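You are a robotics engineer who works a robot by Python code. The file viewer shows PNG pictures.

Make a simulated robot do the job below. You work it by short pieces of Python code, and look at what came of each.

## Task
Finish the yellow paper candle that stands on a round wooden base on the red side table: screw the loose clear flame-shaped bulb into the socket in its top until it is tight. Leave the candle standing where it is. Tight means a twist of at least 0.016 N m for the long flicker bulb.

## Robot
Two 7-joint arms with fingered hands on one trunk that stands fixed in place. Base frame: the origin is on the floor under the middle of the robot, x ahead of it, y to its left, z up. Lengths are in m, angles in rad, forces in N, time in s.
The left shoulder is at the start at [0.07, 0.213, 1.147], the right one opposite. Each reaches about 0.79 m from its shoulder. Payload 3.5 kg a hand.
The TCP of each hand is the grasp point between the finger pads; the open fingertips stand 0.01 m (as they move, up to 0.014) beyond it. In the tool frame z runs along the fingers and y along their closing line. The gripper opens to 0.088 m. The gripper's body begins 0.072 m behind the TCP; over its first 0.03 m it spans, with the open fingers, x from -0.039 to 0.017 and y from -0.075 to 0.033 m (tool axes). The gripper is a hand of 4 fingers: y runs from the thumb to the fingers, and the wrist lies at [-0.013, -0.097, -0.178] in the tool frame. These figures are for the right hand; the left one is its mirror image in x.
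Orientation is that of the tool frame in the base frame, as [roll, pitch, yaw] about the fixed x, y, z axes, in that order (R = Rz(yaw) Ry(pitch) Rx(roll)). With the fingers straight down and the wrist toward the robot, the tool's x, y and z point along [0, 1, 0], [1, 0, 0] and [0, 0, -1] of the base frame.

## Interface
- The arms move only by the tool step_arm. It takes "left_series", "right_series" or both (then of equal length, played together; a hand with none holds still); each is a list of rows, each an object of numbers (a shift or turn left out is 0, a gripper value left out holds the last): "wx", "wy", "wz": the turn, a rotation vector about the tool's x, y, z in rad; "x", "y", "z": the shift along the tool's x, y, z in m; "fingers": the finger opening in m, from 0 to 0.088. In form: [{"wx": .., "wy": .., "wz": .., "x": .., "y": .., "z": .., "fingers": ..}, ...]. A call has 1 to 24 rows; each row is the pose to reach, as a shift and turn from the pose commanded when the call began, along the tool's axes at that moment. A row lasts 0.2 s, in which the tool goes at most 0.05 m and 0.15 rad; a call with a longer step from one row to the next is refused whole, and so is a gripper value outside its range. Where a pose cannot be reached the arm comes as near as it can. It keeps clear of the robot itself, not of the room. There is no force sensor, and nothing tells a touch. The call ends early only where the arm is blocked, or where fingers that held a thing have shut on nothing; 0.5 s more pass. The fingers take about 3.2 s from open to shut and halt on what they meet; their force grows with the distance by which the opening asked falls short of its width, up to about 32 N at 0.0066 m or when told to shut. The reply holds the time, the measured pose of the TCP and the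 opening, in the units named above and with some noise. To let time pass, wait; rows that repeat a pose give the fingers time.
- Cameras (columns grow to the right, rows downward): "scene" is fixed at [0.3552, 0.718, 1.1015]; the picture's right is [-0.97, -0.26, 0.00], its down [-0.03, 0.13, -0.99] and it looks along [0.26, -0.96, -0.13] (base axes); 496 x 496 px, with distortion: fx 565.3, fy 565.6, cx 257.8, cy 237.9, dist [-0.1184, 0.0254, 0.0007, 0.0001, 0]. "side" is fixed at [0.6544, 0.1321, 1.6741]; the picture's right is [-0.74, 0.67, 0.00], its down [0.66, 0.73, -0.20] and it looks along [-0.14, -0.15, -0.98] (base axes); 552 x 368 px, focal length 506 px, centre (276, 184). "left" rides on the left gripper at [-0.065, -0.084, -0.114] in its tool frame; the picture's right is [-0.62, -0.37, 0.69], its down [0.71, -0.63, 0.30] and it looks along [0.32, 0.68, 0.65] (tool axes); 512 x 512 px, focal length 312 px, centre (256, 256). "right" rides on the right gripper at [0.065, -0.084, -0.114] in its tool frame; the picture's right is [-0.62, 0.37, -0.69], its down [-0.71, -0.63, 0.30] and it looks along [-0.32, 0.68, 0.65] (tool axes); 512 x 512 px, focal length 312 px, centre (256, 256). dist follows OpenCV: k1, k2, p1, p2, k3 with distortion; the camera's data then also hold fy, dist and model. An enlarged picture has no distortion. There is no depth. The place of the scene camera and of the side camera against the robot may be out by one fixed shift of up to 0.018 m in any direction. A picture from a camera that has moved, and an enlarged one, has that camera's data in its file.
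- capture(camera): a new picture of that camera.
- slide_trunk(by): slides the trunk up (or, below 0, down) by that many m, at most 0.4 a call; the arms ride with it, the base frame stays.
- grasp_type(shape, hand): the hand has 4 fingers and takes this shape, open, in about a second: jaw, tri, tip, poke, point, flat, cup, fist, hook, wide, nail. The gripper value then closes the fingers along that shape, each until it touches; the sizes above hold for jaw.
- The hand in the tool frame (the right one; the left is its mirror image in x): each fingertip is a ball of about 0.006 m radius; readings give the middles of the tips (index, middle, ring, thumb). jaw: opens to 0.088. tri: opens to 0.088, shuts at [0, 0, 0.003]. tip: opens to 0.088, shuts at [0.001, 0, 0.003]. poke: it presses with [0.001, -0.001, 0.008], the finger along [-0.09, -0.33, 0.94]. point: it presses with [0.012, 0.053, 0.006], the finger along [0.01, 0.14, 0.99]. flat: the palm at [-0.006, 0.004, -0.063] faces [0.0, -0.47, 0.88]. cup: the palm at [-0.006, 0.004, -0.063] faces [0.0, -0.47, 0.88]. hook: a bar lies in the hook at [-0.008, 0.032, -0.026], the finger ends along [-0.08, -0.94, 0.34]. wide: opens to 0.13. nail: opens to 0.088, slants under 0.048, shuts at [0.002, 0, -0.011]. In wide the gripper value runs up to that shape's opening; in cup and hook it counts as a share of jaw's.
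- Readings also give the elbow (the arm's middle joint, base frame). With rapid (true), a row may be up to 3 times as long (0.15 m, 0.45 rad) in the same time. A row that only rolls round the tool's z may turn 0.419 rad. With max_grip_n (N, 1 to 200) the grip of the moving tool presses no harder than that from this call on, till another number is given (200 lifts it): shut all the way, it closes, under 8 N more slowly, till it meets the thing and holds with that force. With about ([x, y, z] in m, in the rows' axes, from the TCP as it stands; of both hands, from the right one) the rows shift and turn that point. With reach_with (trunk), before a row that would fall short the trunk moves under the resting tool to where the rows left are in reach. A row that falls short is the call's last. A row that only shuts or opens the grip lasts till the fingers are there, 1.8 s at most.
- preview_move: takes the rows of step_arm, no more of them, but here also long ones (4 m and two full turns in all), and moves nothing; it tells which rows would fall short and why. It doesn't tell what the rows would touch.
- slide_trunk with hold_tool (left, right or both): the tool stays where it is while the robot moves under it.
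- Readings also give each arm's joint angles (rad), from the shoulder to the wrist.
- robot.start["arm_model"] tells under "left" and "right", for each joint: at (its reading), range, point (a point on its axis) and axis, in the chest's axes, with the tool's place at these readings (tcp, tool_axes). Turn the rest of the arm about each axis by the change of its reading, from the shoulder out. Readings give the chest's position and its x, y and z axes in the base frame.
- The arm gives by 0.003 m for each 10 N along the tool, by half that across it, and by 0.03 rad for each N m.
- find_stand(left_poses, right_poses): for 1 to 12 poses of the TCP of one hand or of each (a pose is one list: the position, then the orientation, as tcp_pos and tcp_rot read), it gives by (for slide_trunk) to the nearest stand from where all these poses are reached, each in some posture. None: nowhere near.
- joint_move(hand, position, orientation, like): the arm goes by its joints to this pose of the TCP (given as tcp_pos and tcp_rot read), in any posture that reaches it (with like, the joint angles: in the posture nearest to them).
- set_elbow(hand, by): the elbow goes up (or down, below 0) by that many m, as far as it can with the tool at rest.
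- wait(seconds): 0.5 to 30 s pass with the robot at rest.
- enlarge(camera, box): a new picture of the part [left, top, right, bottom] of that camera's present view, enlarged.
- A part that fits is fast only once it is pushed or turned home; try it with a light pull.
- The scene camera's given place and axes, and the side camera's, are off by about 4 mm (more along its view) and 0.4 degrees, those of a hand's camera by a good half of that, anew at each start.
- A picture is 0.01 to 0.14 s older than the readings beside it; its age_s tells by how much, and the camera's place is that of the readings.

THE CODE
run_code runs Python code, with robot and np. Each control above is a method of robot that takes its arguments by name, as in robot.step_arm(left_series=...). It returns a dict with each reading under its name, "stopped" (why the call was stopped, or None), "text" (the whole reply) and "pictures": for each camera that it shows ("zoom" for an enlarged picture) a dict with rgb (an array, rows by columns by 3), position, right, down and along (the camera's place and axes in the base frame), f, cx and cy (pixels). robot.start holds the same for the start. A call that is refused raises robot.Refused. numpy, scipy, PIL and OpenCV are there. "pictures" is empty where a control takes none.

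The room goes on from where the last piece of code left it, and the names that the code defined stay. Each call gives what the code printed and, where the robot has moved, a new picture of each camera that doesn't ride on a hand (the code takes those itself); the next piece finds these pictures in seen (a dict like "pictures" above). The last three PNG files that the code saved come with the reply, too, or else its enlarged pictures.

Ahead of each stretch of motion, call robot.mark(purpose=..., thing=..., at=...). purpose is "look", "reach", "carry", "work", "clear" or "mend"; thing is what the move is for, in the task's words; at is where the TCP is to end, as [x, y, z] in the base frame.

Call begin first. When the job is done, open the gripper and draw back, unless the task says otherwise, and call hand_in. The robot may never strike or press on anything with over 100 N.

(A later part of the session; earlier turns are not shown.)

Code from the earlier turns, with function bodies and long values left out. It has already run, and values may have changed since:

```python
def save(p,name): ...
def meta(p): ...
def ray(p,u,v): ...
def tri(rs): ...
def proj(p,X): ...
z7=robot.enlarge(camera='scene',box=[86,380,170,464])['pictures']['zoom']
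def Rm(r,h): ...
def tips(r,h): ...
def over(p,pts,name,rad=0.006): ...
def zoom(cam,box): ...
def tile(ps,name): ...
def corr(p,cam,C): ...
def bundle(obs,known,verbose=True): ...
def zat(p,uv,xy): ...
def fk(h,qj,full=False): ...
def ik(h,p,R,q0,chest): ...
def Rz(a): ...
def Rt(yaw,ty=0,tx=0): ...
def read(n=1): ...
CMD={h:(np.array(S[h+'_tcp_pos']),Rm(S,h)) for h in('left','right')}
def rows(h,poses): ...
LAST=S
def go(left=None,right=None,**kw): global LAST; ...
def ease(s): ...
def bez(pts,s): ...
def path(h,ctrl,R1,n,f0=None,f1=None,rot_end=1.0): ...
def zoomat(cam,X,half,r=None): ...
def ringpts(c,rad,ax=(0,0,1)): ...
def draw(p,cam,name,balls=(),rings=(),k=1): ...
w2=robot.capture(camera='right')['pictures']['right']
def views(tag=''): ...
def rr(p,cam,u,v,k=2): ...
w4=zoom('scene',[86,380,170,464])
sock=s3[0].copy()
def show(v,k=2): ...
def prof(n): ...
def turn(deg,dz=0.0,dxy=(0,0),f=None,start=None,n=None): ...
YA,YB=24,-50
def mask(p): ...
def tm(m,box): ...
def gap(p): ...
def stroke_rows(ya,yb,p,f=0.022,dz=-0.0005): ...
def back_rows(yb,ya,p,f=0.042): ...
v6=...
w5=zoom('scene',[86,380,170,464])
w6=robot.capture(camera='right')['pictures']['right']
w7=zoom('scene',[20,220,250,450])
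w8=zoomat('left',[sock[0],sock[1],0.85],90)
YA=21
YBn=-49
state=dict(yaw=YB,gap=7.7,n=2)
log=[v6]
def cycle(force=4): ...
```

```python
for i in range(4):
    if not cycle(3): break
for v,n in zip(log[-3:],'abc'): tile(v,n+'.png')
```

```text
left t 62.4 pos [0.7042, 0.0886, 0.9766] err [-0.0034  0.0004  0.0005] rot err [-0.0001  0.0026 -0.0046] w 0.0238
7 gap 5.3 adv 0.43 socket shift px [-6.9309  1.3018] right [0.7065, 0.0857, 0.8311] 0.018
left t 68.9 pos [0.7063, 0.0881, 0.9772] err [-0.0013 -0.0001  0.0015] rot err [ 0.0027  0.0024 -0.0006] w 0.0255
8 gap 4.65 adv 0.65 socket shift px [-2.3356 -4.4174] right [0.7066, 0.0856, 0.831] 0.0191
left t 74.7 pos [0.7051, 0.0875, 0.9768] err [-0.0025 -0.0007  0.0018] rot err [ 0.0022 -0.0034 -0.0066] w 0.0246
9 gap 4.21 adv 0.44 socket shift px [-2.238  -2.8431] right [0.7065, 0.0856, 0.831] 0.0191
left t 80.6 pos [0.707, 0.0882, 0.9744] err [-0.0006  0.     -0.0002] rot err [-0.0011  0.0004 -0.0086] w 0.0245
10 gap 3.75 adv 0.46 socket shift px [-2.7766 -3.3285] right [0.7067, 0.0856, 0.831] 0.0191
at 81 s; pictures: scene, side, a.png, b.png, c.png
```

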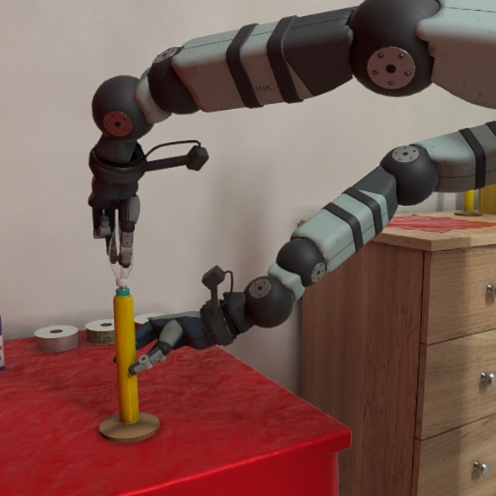

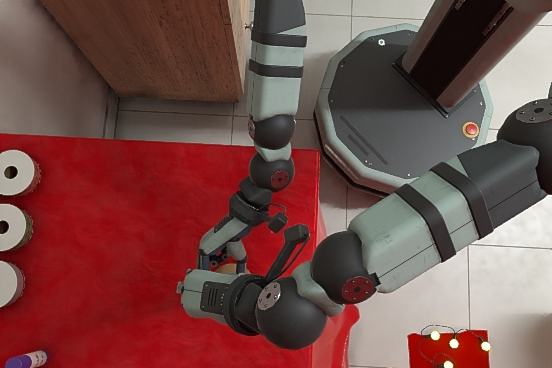

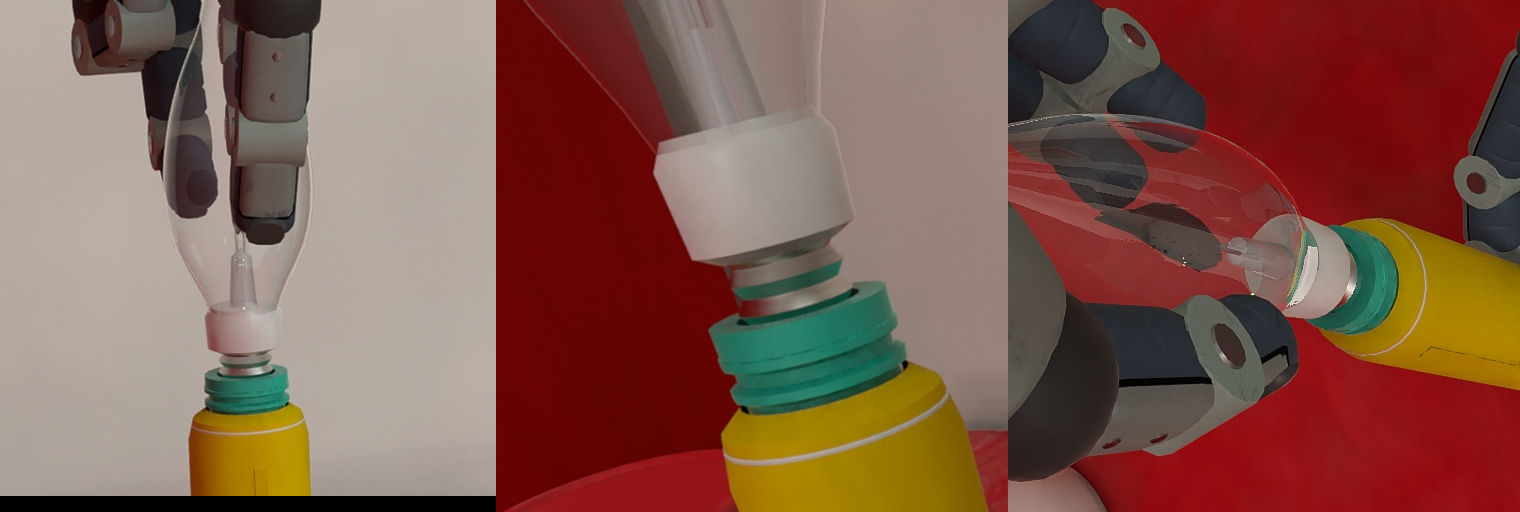

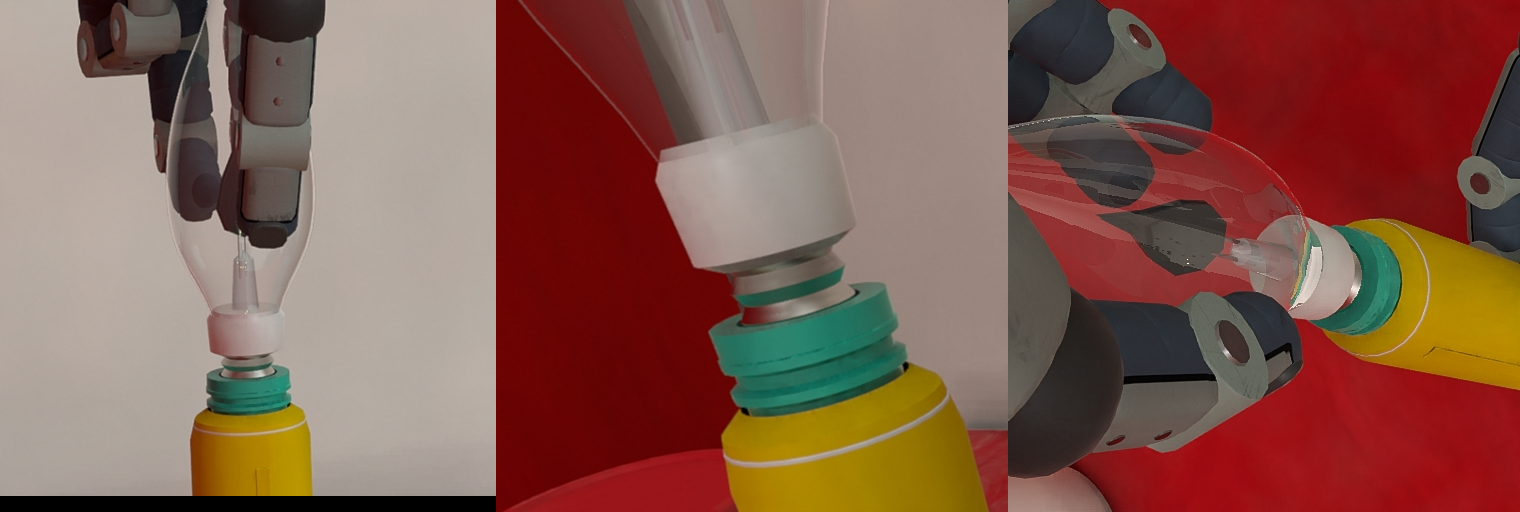

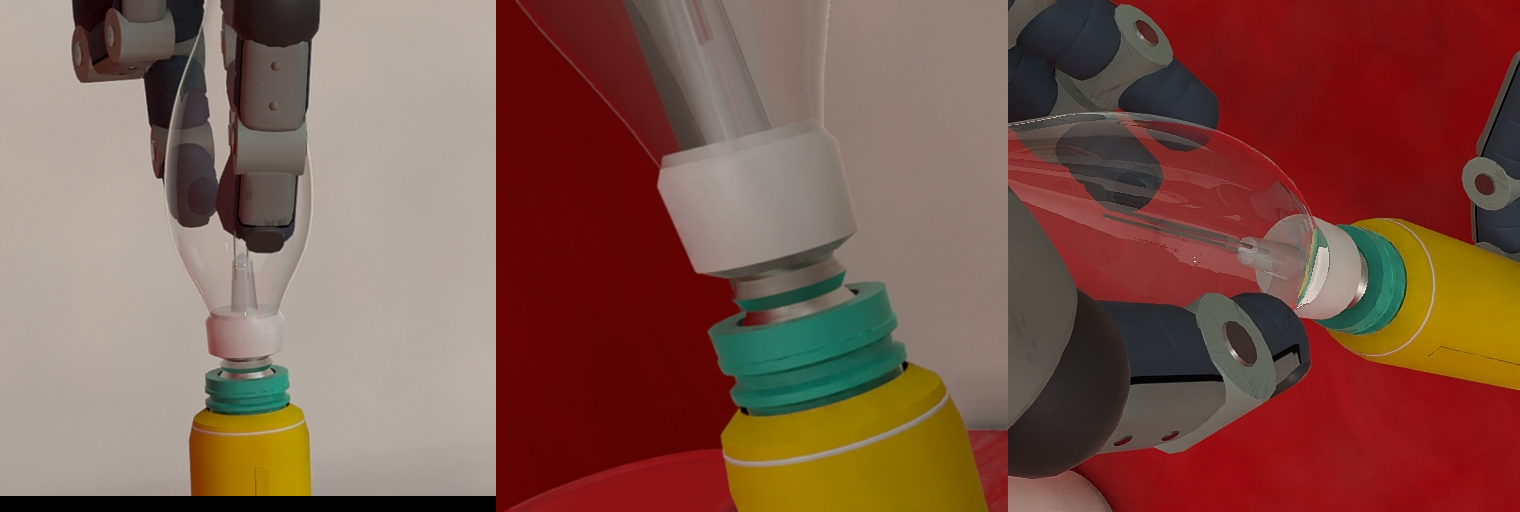

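```python
for i in range(3):
    if not cycle(3): break
for v,n in zip(log[-3:],'abc'): tile(v,n+'.png')
```

```text
left t 86.4 pos [0.7068, 0.0883, 0.9743] err [-0.0008  0.0001  0.0002] rot err [ 0.0033  0.0002 -0.0026] w 0.0252
11 gap 3.25 adv 0.5 socket shift px [-4.0017 -3.6056] right [0.7067, 0.0856, 0.831] 0.0192
left t 92.2 pos [0.7067, 0.0887, 0.9741] err [-0.0009  0.0005  0.0005] rot err [ 0.0055  0.0022 -0.0026] w 0.0266
12 gap 2.78 adv 0.47 socket shift px [-13.4111  -1.9207] right [0.7067, 0.0856, 0.8311] 0.0188
left t 98.1 pos [0.7051, 0.0877, 0.9734] err [-0.0025 -0.0005  0.0003] rot err [ 0.0025 -0.0005 -0.0036] w 0.0263
13 gap 2.41 adv 0.37 socket shift px [-6.5346 -1.919 ] right [0.7066, 0.0857, 0.831] 0.0188
at 98 s; pictures: scene, side, a.png, b.png, c.png
```

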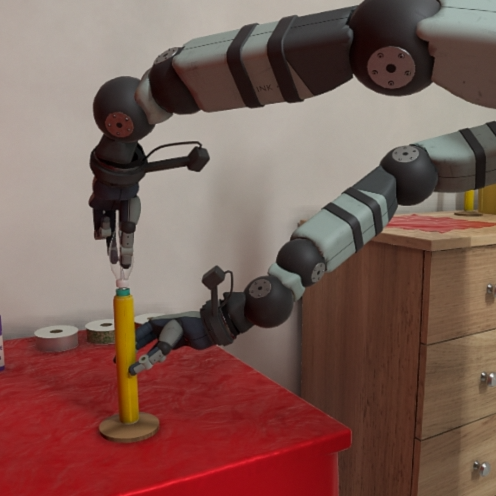

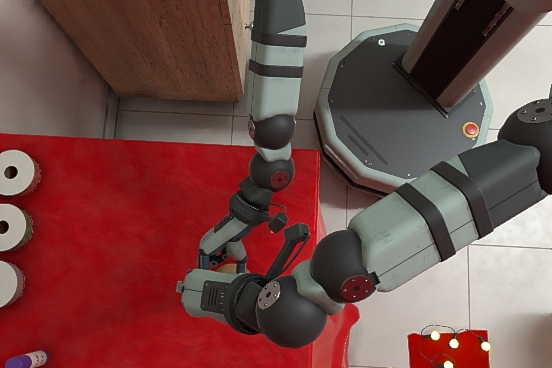

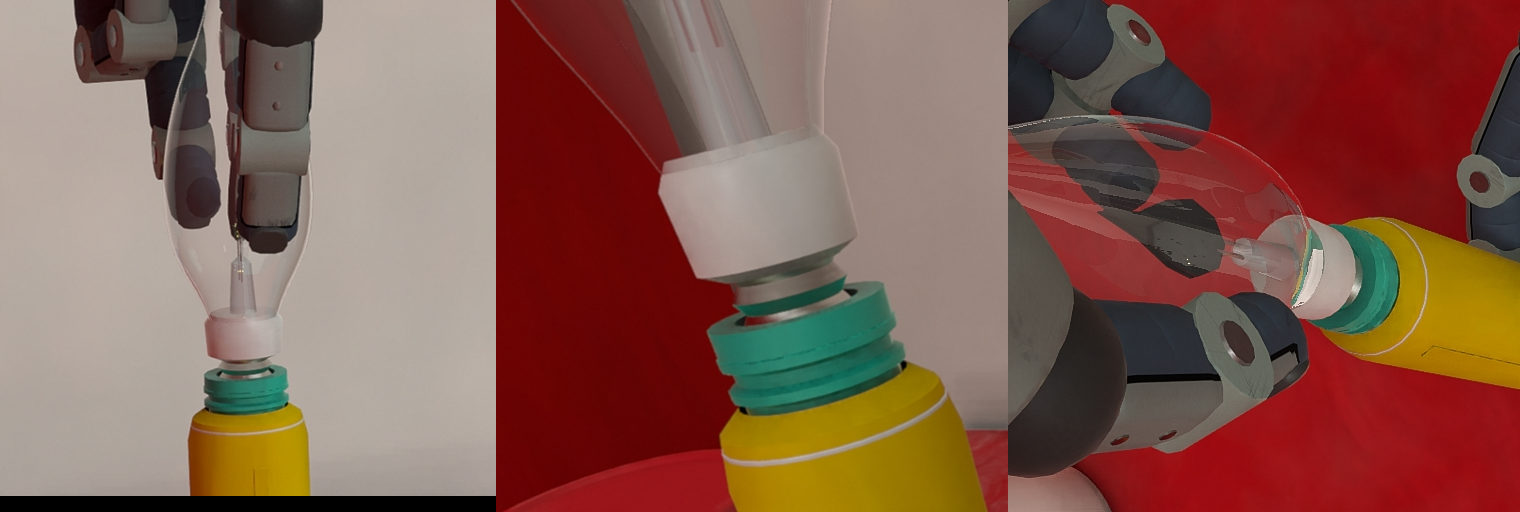

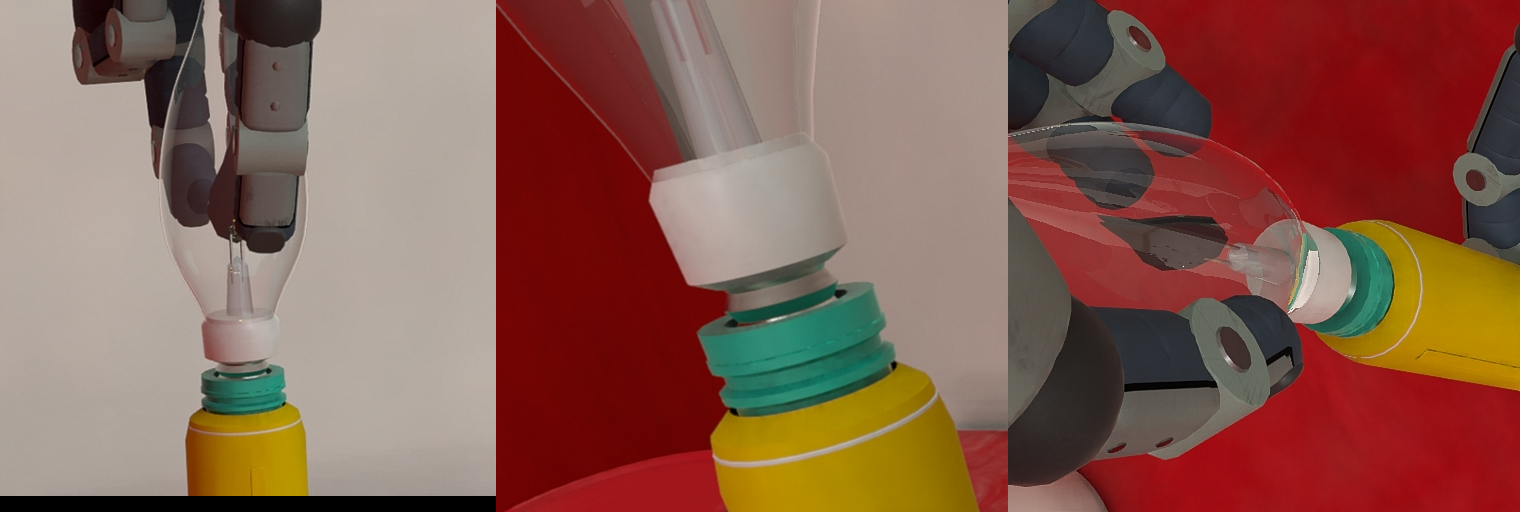

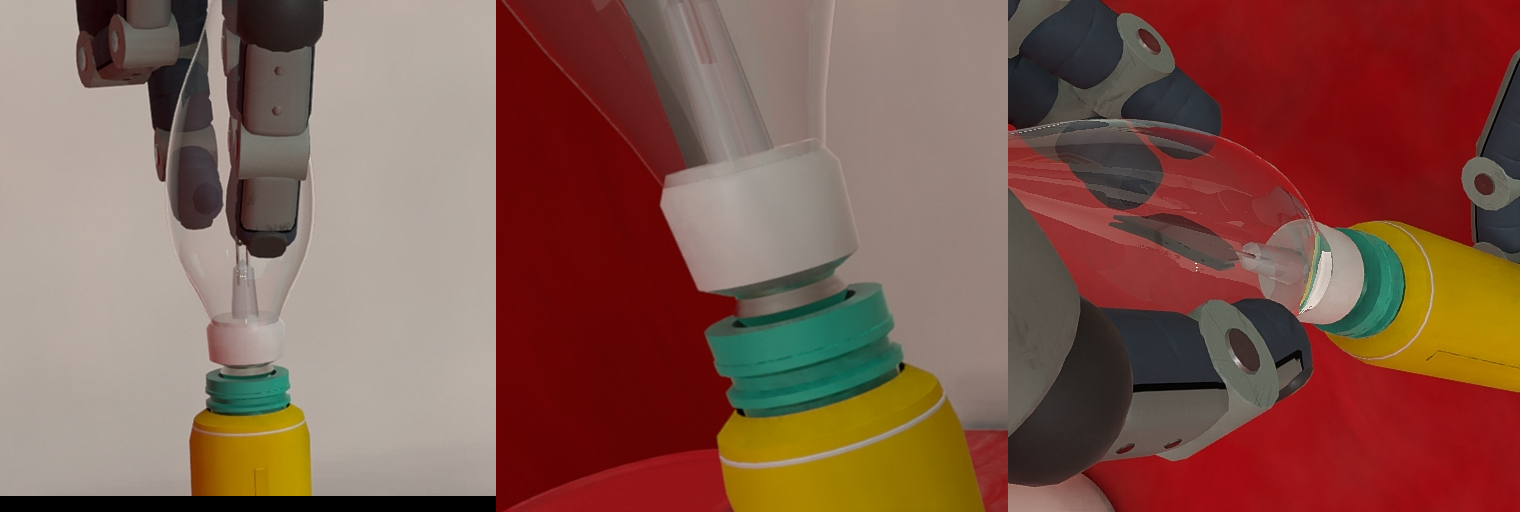

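```python
for i in range(2):
    if not cycle(3): break
for v,n in zip(log[-2:],'abc'): tile(v,n+'.png')
```

```text
left t 104.0 pos [0.7047, 0.0878, 0.9729] err [-0.0029 -0.0004  0.0001] rot err [ 0.0025 -0.0005 -0.0026] w 0.0256
14 gap 1.82 adv 0.59 socket shift px [-3.8351 -1.5221] right [0.7065, 0.0856, 0.831] 0.0177
left t 109.8 pos [0.7055, 0.088, 0.9726] err [-0.0021 -0.0002  0.0004] rot err [ 0.001  -0.0018 -0.0036] w 0.0238
15 gap 1.41 adv 0.41 socket shift px [-5.1124 -5.4363] right [0.7065, 0.086, 0.8306] 0.019
at 110 s; pictures: scene, side, a.png, b.png
```

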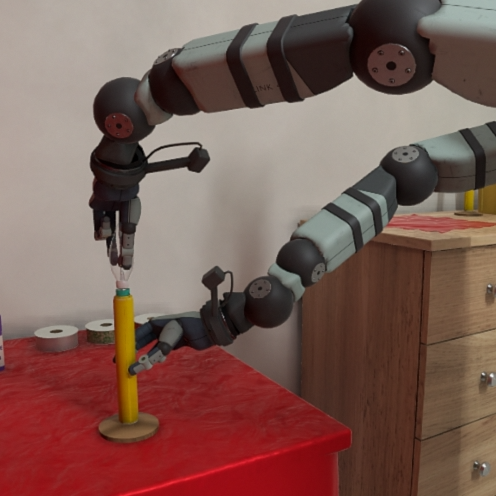

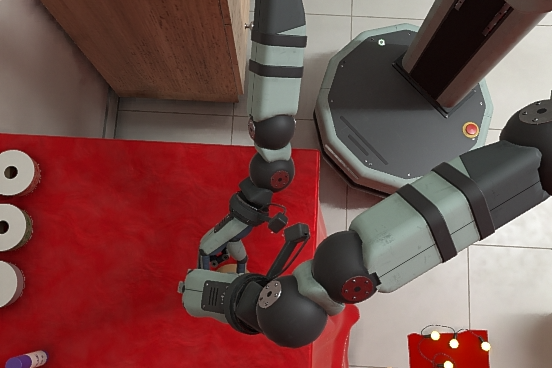

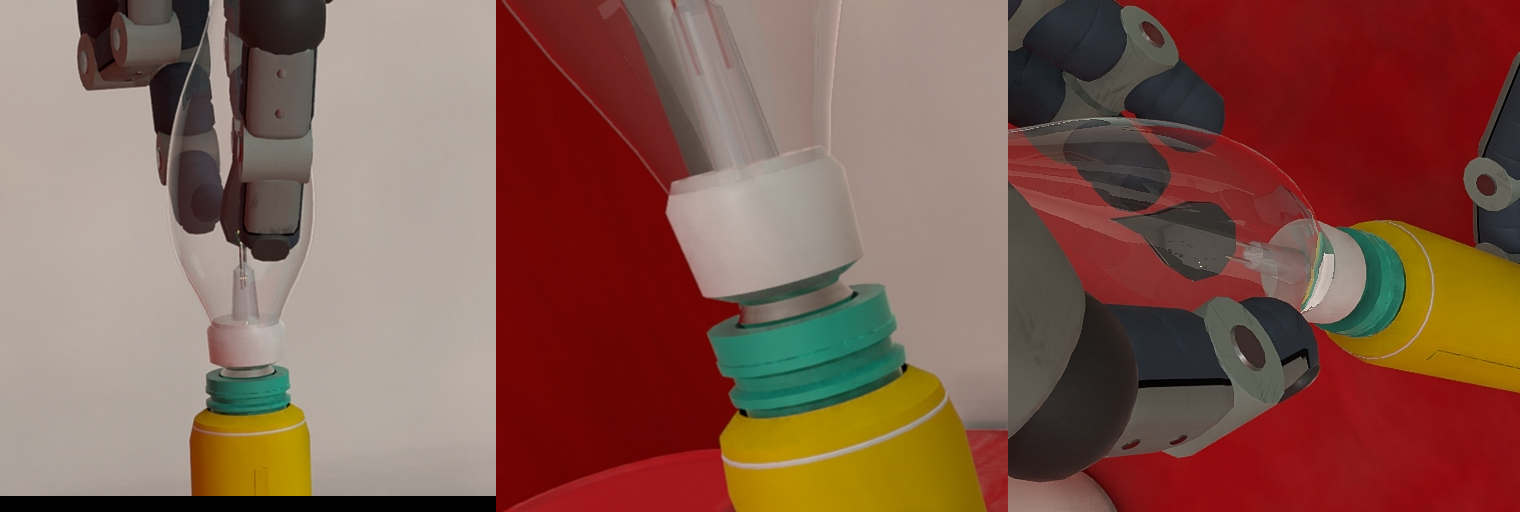

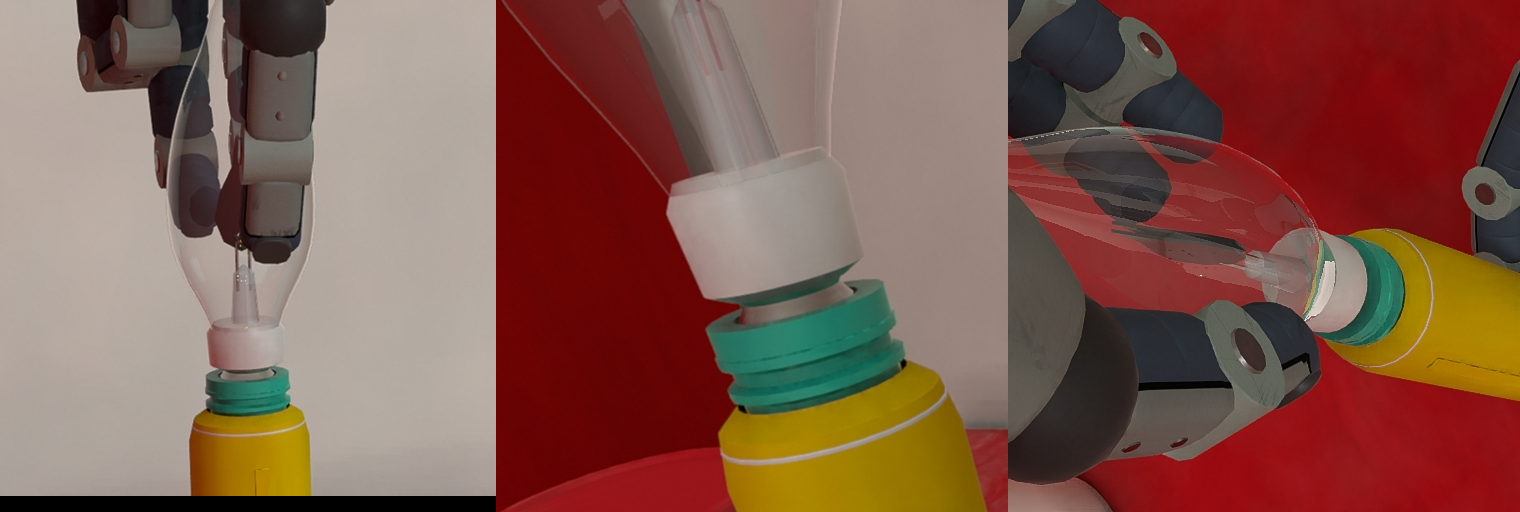

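```python
cycle(3)
print(LAST['left_fingertips'],LAST['right_fingertips'])
tile(log[-1],'a.png')
w9=zoom('scene',[86,380,170,464]);tile([z7,w9,robot.capture(camera='right')['pictures']['right']],'b.png')
```

```text
left t 115.9 pos [0.7066, 0.088, 0.9732] err [-0.001  -0.0002  0.0014] rot err [ 0.0027  0.0023 -0.0076] w 0.0256
16 gap 1.02 adv 0.39 socket shift px [-2.8069 -2.868 ] right [0.7065, 0.0857, 0.8309] 0.019
[[-0.0076, 0.0181, 0.0027], [0.0068, 0.0181, 0.0025], [0.0211, -0.0046, -0.0507], [-0.0003, -0.021, 0.0036]] [[0.0083, 0.0141, 0.0024], [-0.0071, 0.0135, 0.0027], [-0.0217, -0.0036, -0.0543], [0.0006, -0.0195, 0.0028]]
at 116 s; pictures: scene, side, a.png, b.png
```

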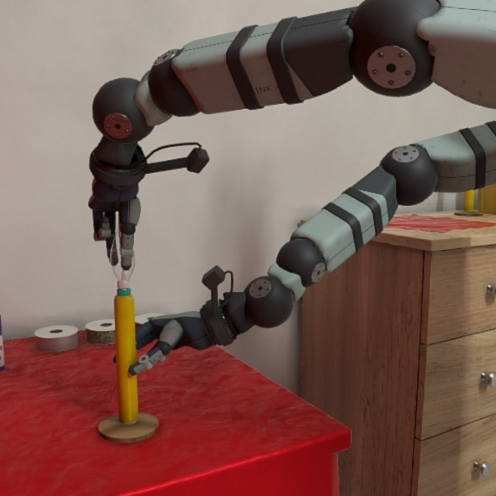

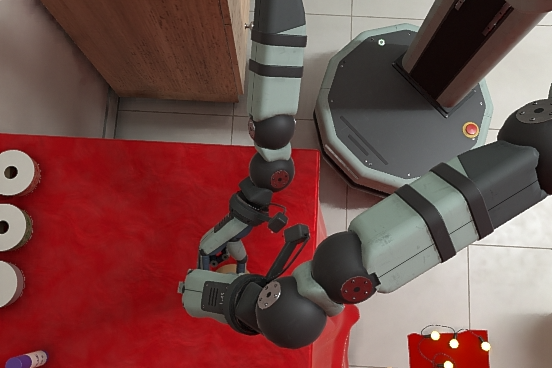

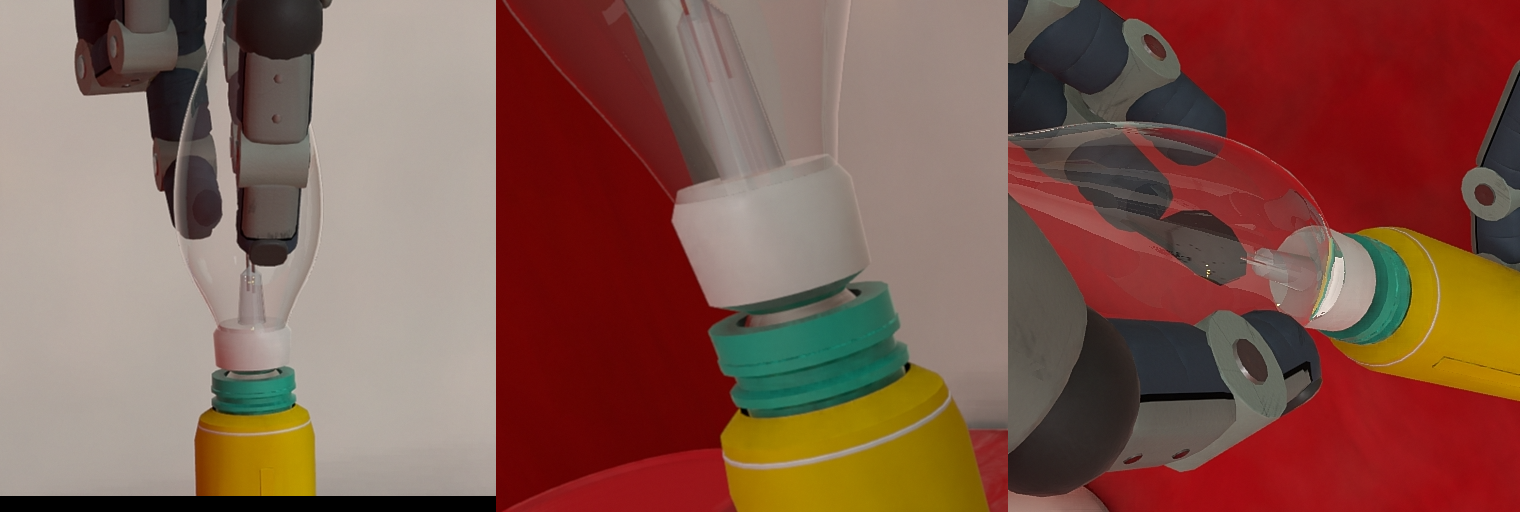

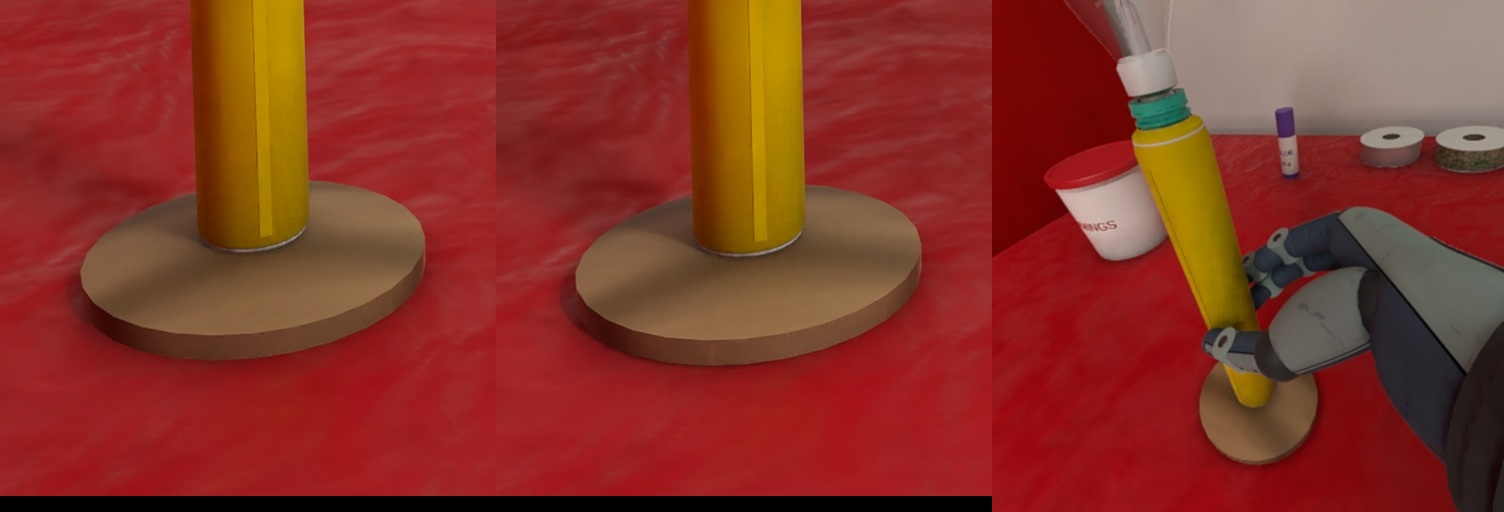

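```python
def part(deg,force,regrip=True):
    p0,R0=CMD['left'];y0=state['yaw']
    if regrip:
        p=np.array([0.7076,0.0882,0.9790-(8.14-state['gap'])/1000])
        pp=[(p0,R0,0.042)]+[(p,Rt(y0+(YA-y0)*s),0.042) for s in prof(7)]+[(p,Rt(YA),0.022)];y0=YA;p=p+[0,0,-0.0003]
    else: pp=[];p=p0
    n=max(3,int(round(deg/8.5))+1)
    pp+=[(p,Rt(y0-deg*s),0.022) for s in prof(n)]
    pv=robot.preview_move(left_series=rows('left',pp))['text']
    if not pv.startswith('every'): print(pv);return False
    robot.mark(purpose='work',thing='clear flame-shaped bulb',at=[float(v) for v in pp[-1][0]])
    r=go(left=pp,max_grip_n=force)
    v=views();log.append(v);g,dc,ds=gap(v[1]);adv=state['gap']-g
    state.update(yaw=y0-deg,gap=g)
    print('gap',g,'adv',round(adv,2),'socket shift px',ds,'right',r['right_tcp_pos'],r['right_grip_width'],r['left_fingertips'])
def fine(): return (zoomat('scene',[sock[0],sock[1],0.962],42),zoom('right',[90,0,176,86]),zoom('scene',[86,380,170,464]))
f0=fine()
part(30,3)
f1=fine()
tile(log[-1],'a.png');tile(f0,'b.png');tile(f1,'c.png')
```

```text
left t 121.1 pos [0.7055, 0.0873, 0.972] err [-0.0021 -0.0009  0.0004] rot err [-0.0006 -0.0035 -0.0027] w 0.0248
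gap 0.81 adv 0.21 socket shift px [-9.7214 -1.6424] right [0.7066, 0.0857, 0.8308] 0.018 [[-0.0076, 0.0181, 0.0027], [0.0075, 0.0196, 0.0043], [0.0211, -0.0046, -0.0507], [-0.0005, -0.02, 0.0036]]
at 121 s; pictures: scene, side, a.png, b.png, c.png
```

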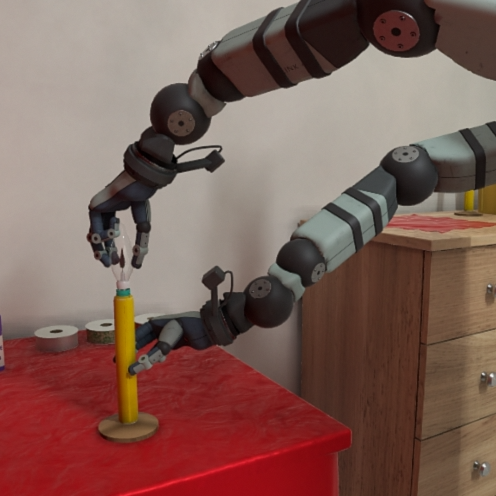

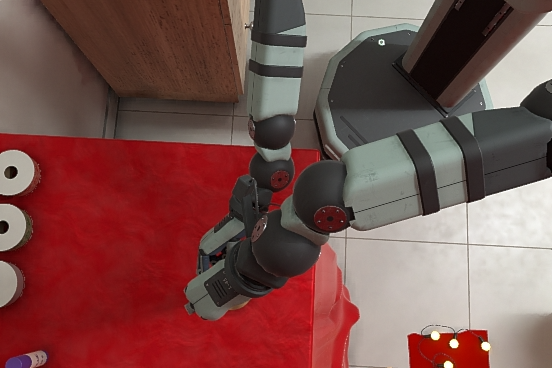

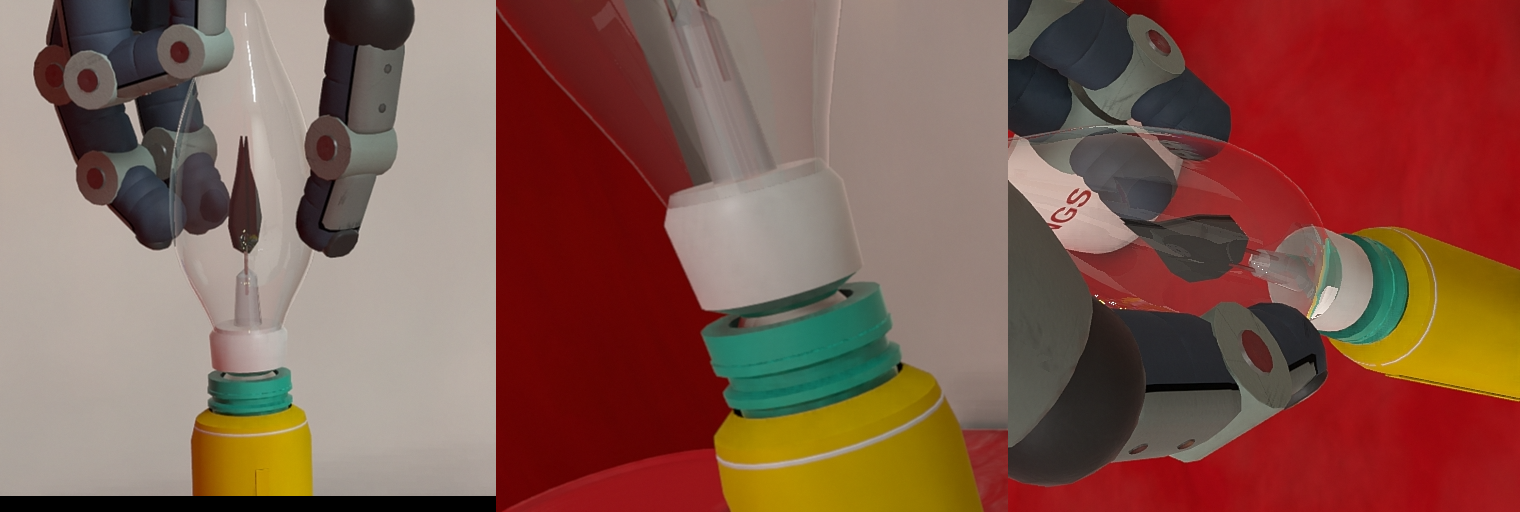

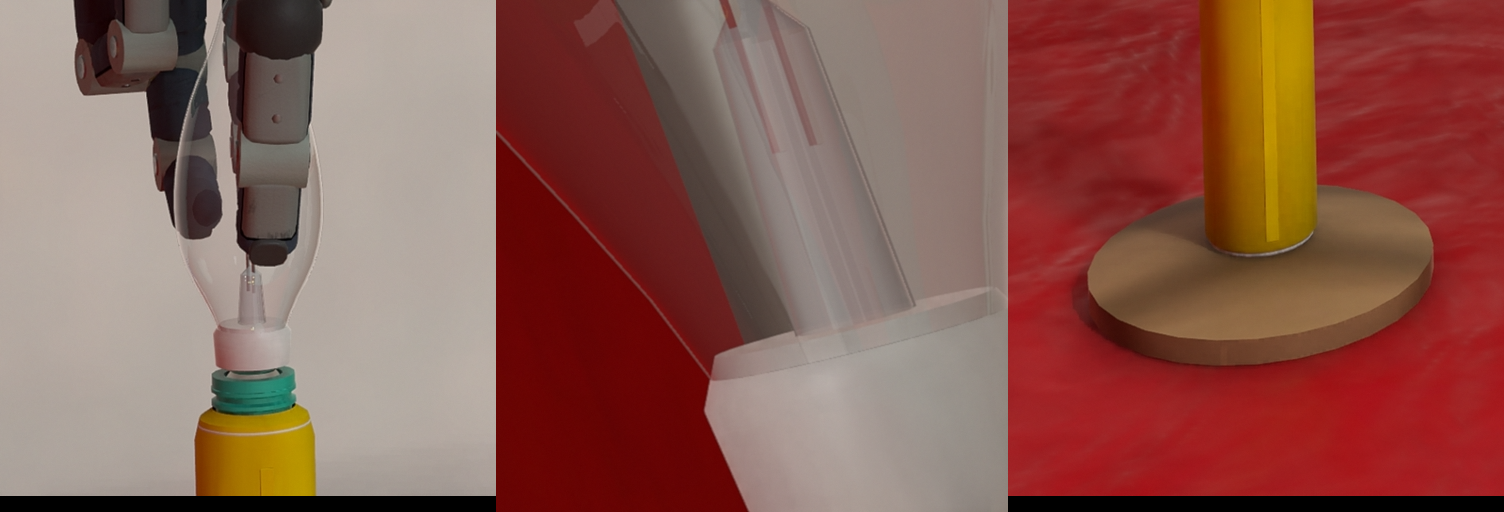

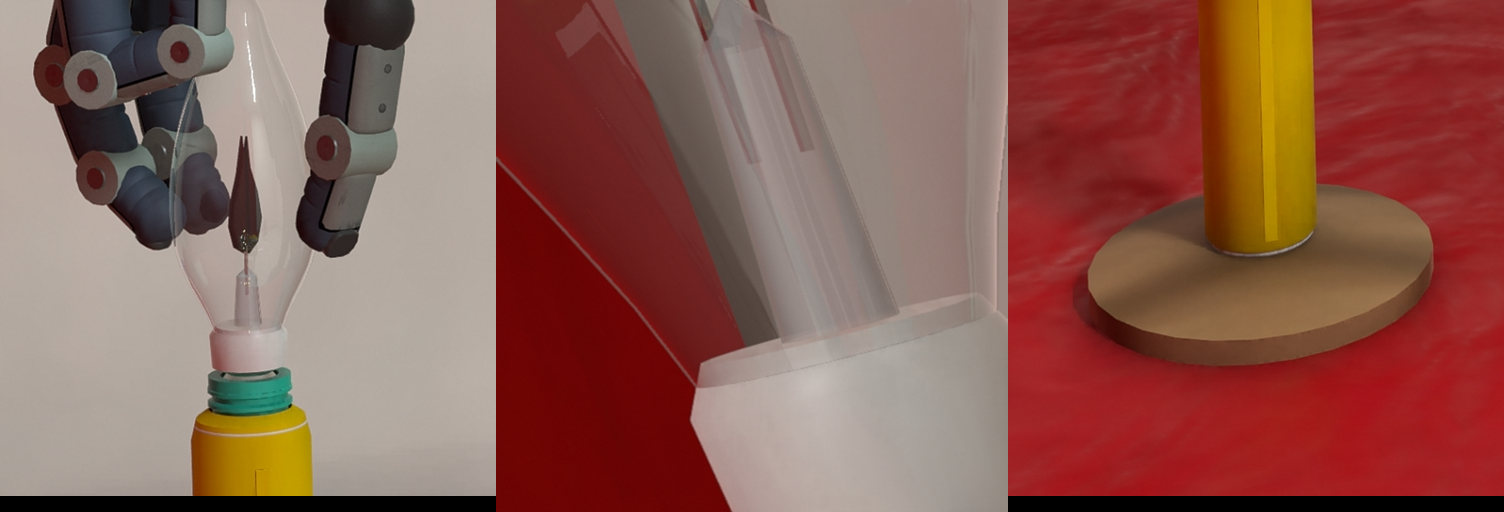

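```python
part(40,3,False)
f2=fine()
tile(log[-1],'a.png');tile(f2,'b.png')
```

```text
left t 122.8 pos [0.7067, 0.0874, 0.9722] err [-0.0009 -0.0008  0.0006] rot err [ 0.0027  0.0023 -0.0066] w 0.0248
gap 0.32 adv 0.49 socket shift px [-3.071  -7.3685] right [0.7065, 0.0857, 0.8309] 0.0184 [[-0.0076, 0.0181, 0.0027], [0.0075, 0.0196, 0.0043], [0.0211, -0.0046, -0.0507], [-0.0005, -0.02, 0.0036]]
at 123 s; pictures: scene, side, a.png, b.png
```

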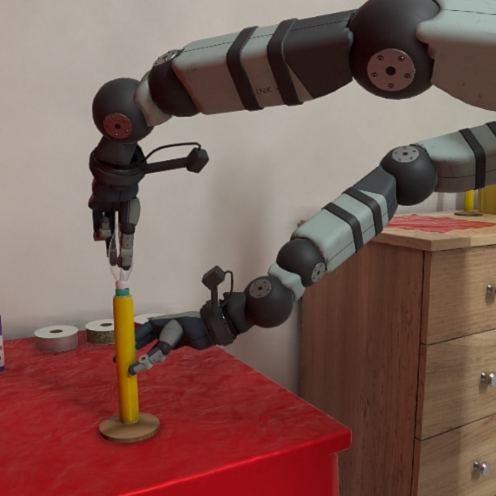

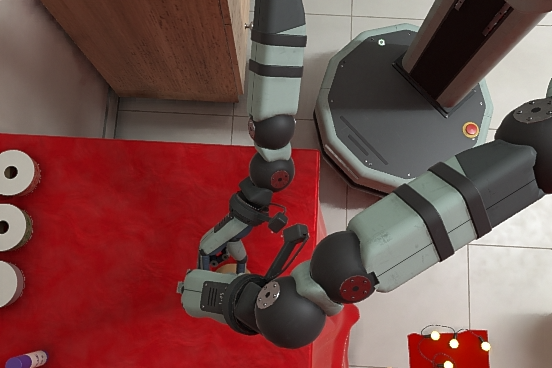

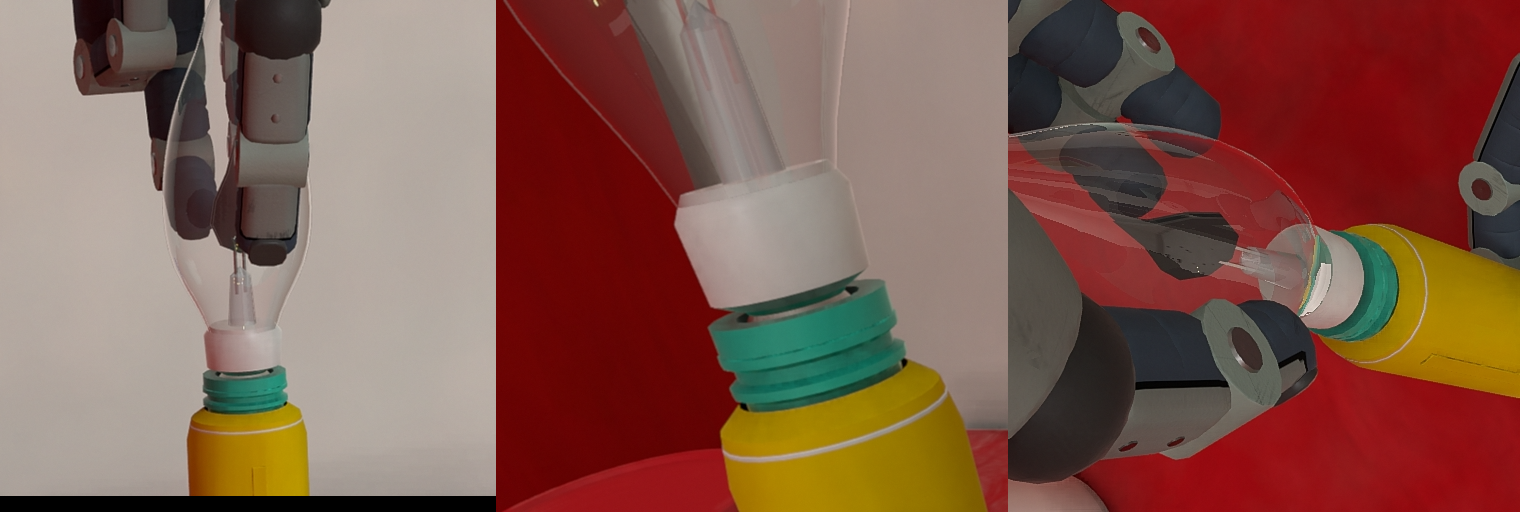

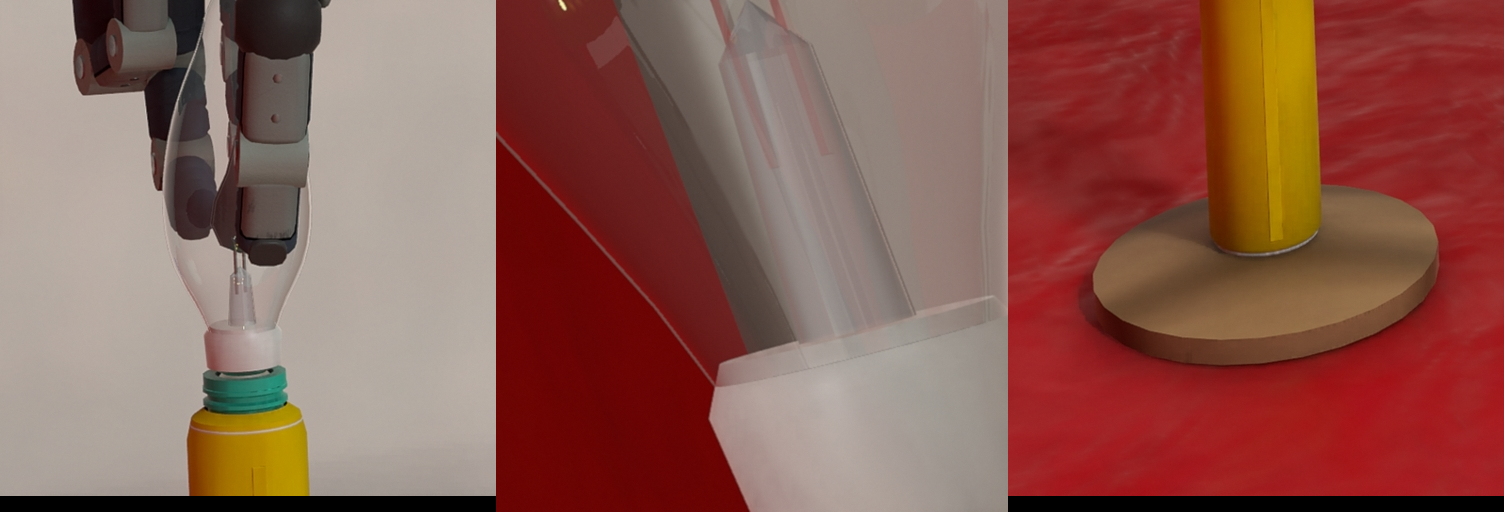

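```python
part(40,3)
f3=fine()
tile(log[-1],'a.png');tile(f3,'b.png')
```

```text
left t 128.6 pos [0.706, 0.0869, 0.9717] err [-0.0016 -0.0013  0.0008] rot err [ 0.003  -0.0004 -0.0022] w 0.0271
gap 0.26 adv 0.06 socket shift px [-11.4755   0.2989] right [0.7065, 0.0859, 0.831] 0.0184 [[-0.007, 0.0181, 0.0031], [0.0078, 0.0188, 0.0031], [0.0211, -0.0046, -0.0507], [0.0007, -0.021, 0.0024]]
at 129 s; pictures: scene, side, a.png, b.png
```

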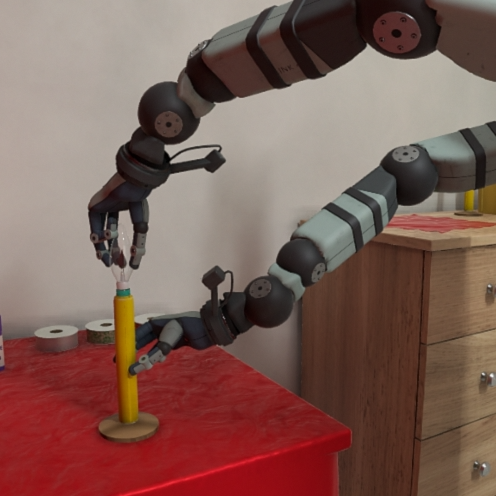

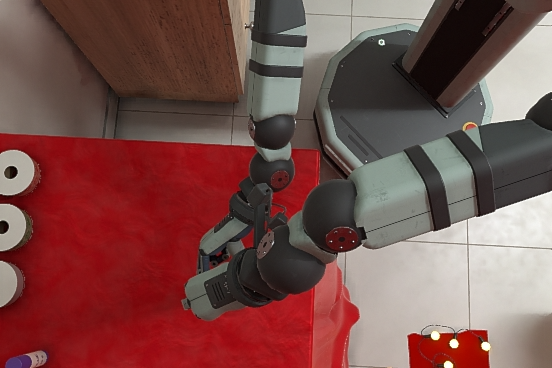

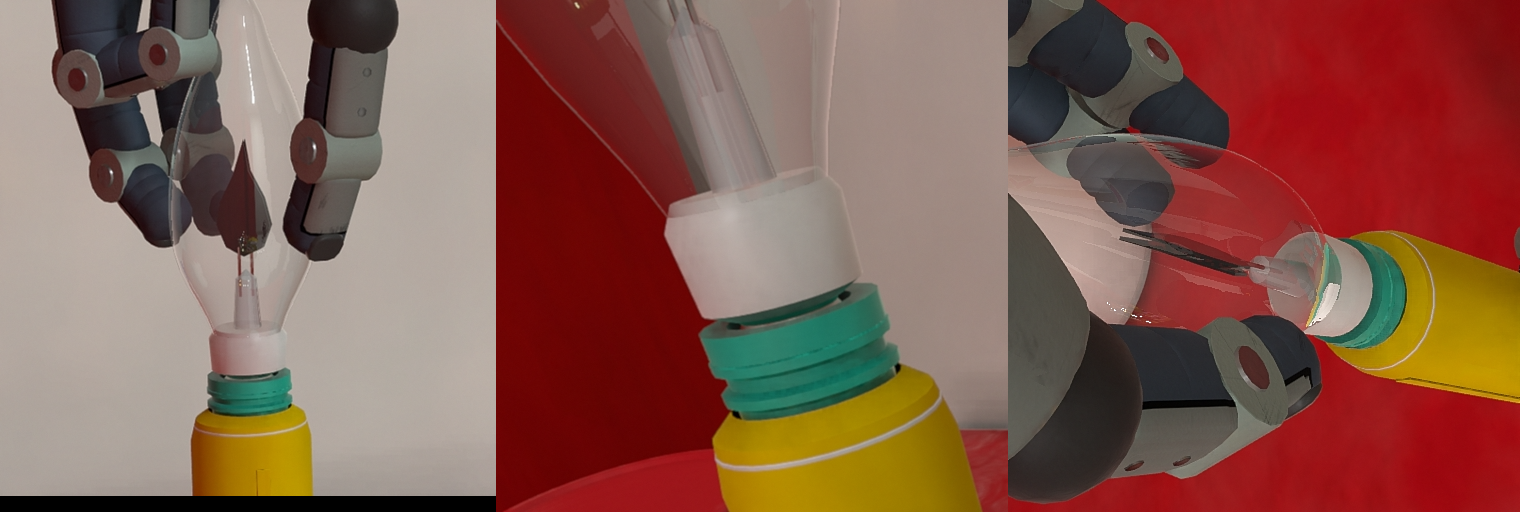

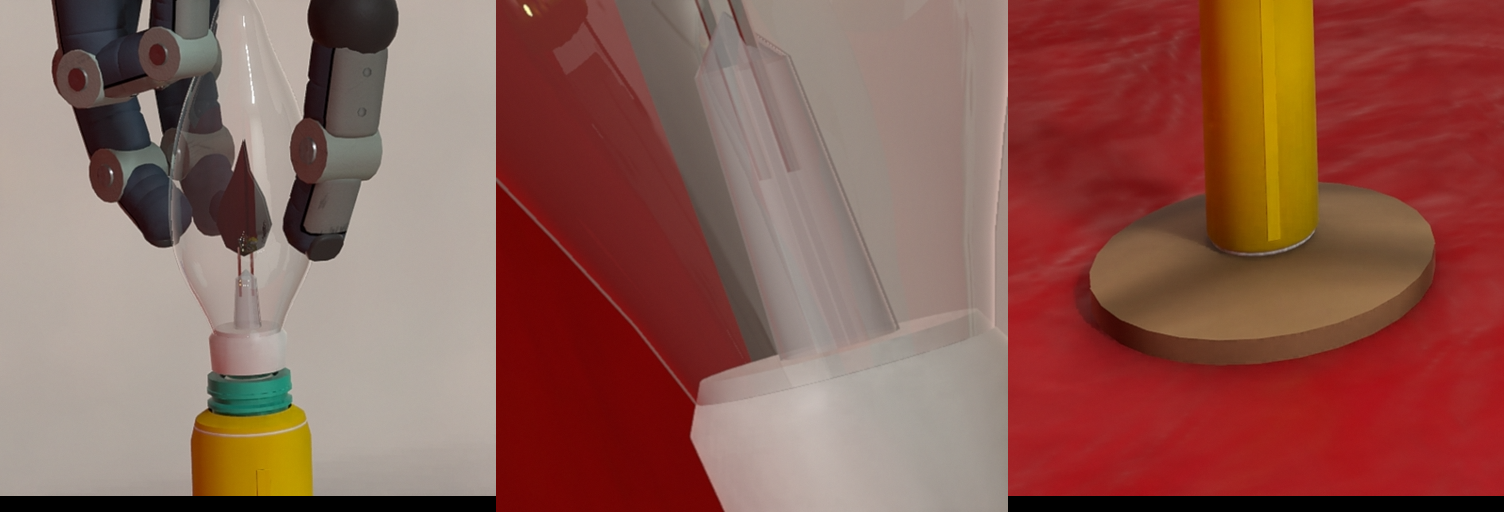

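```python
part(30,3,False)
f4=fine()
tile(log[-1],'a.png');tile(f4,'b.png')
```

```text
left t 130.8 pos [0.7062, 0.087, 0.9715] err [-0.0014 -0.0012  0.0006] rot err [-0.0019 -0.0003 -0.0056] w 0.027
gap -0.1 adv 0.36 socket shift px [-8.0677 -7.0477] right [0.7065, 0.0857, 0.8307] 0.0183 [[-0.007, 0.0181, 0.0031], [0.0078, 0.0188, 0.0031], [0.0211, -0.0046, -0.0507], [0.0007, -0.021, 0.0024]]
at 131 s; pictures: scene, side, a.png, b.png
```

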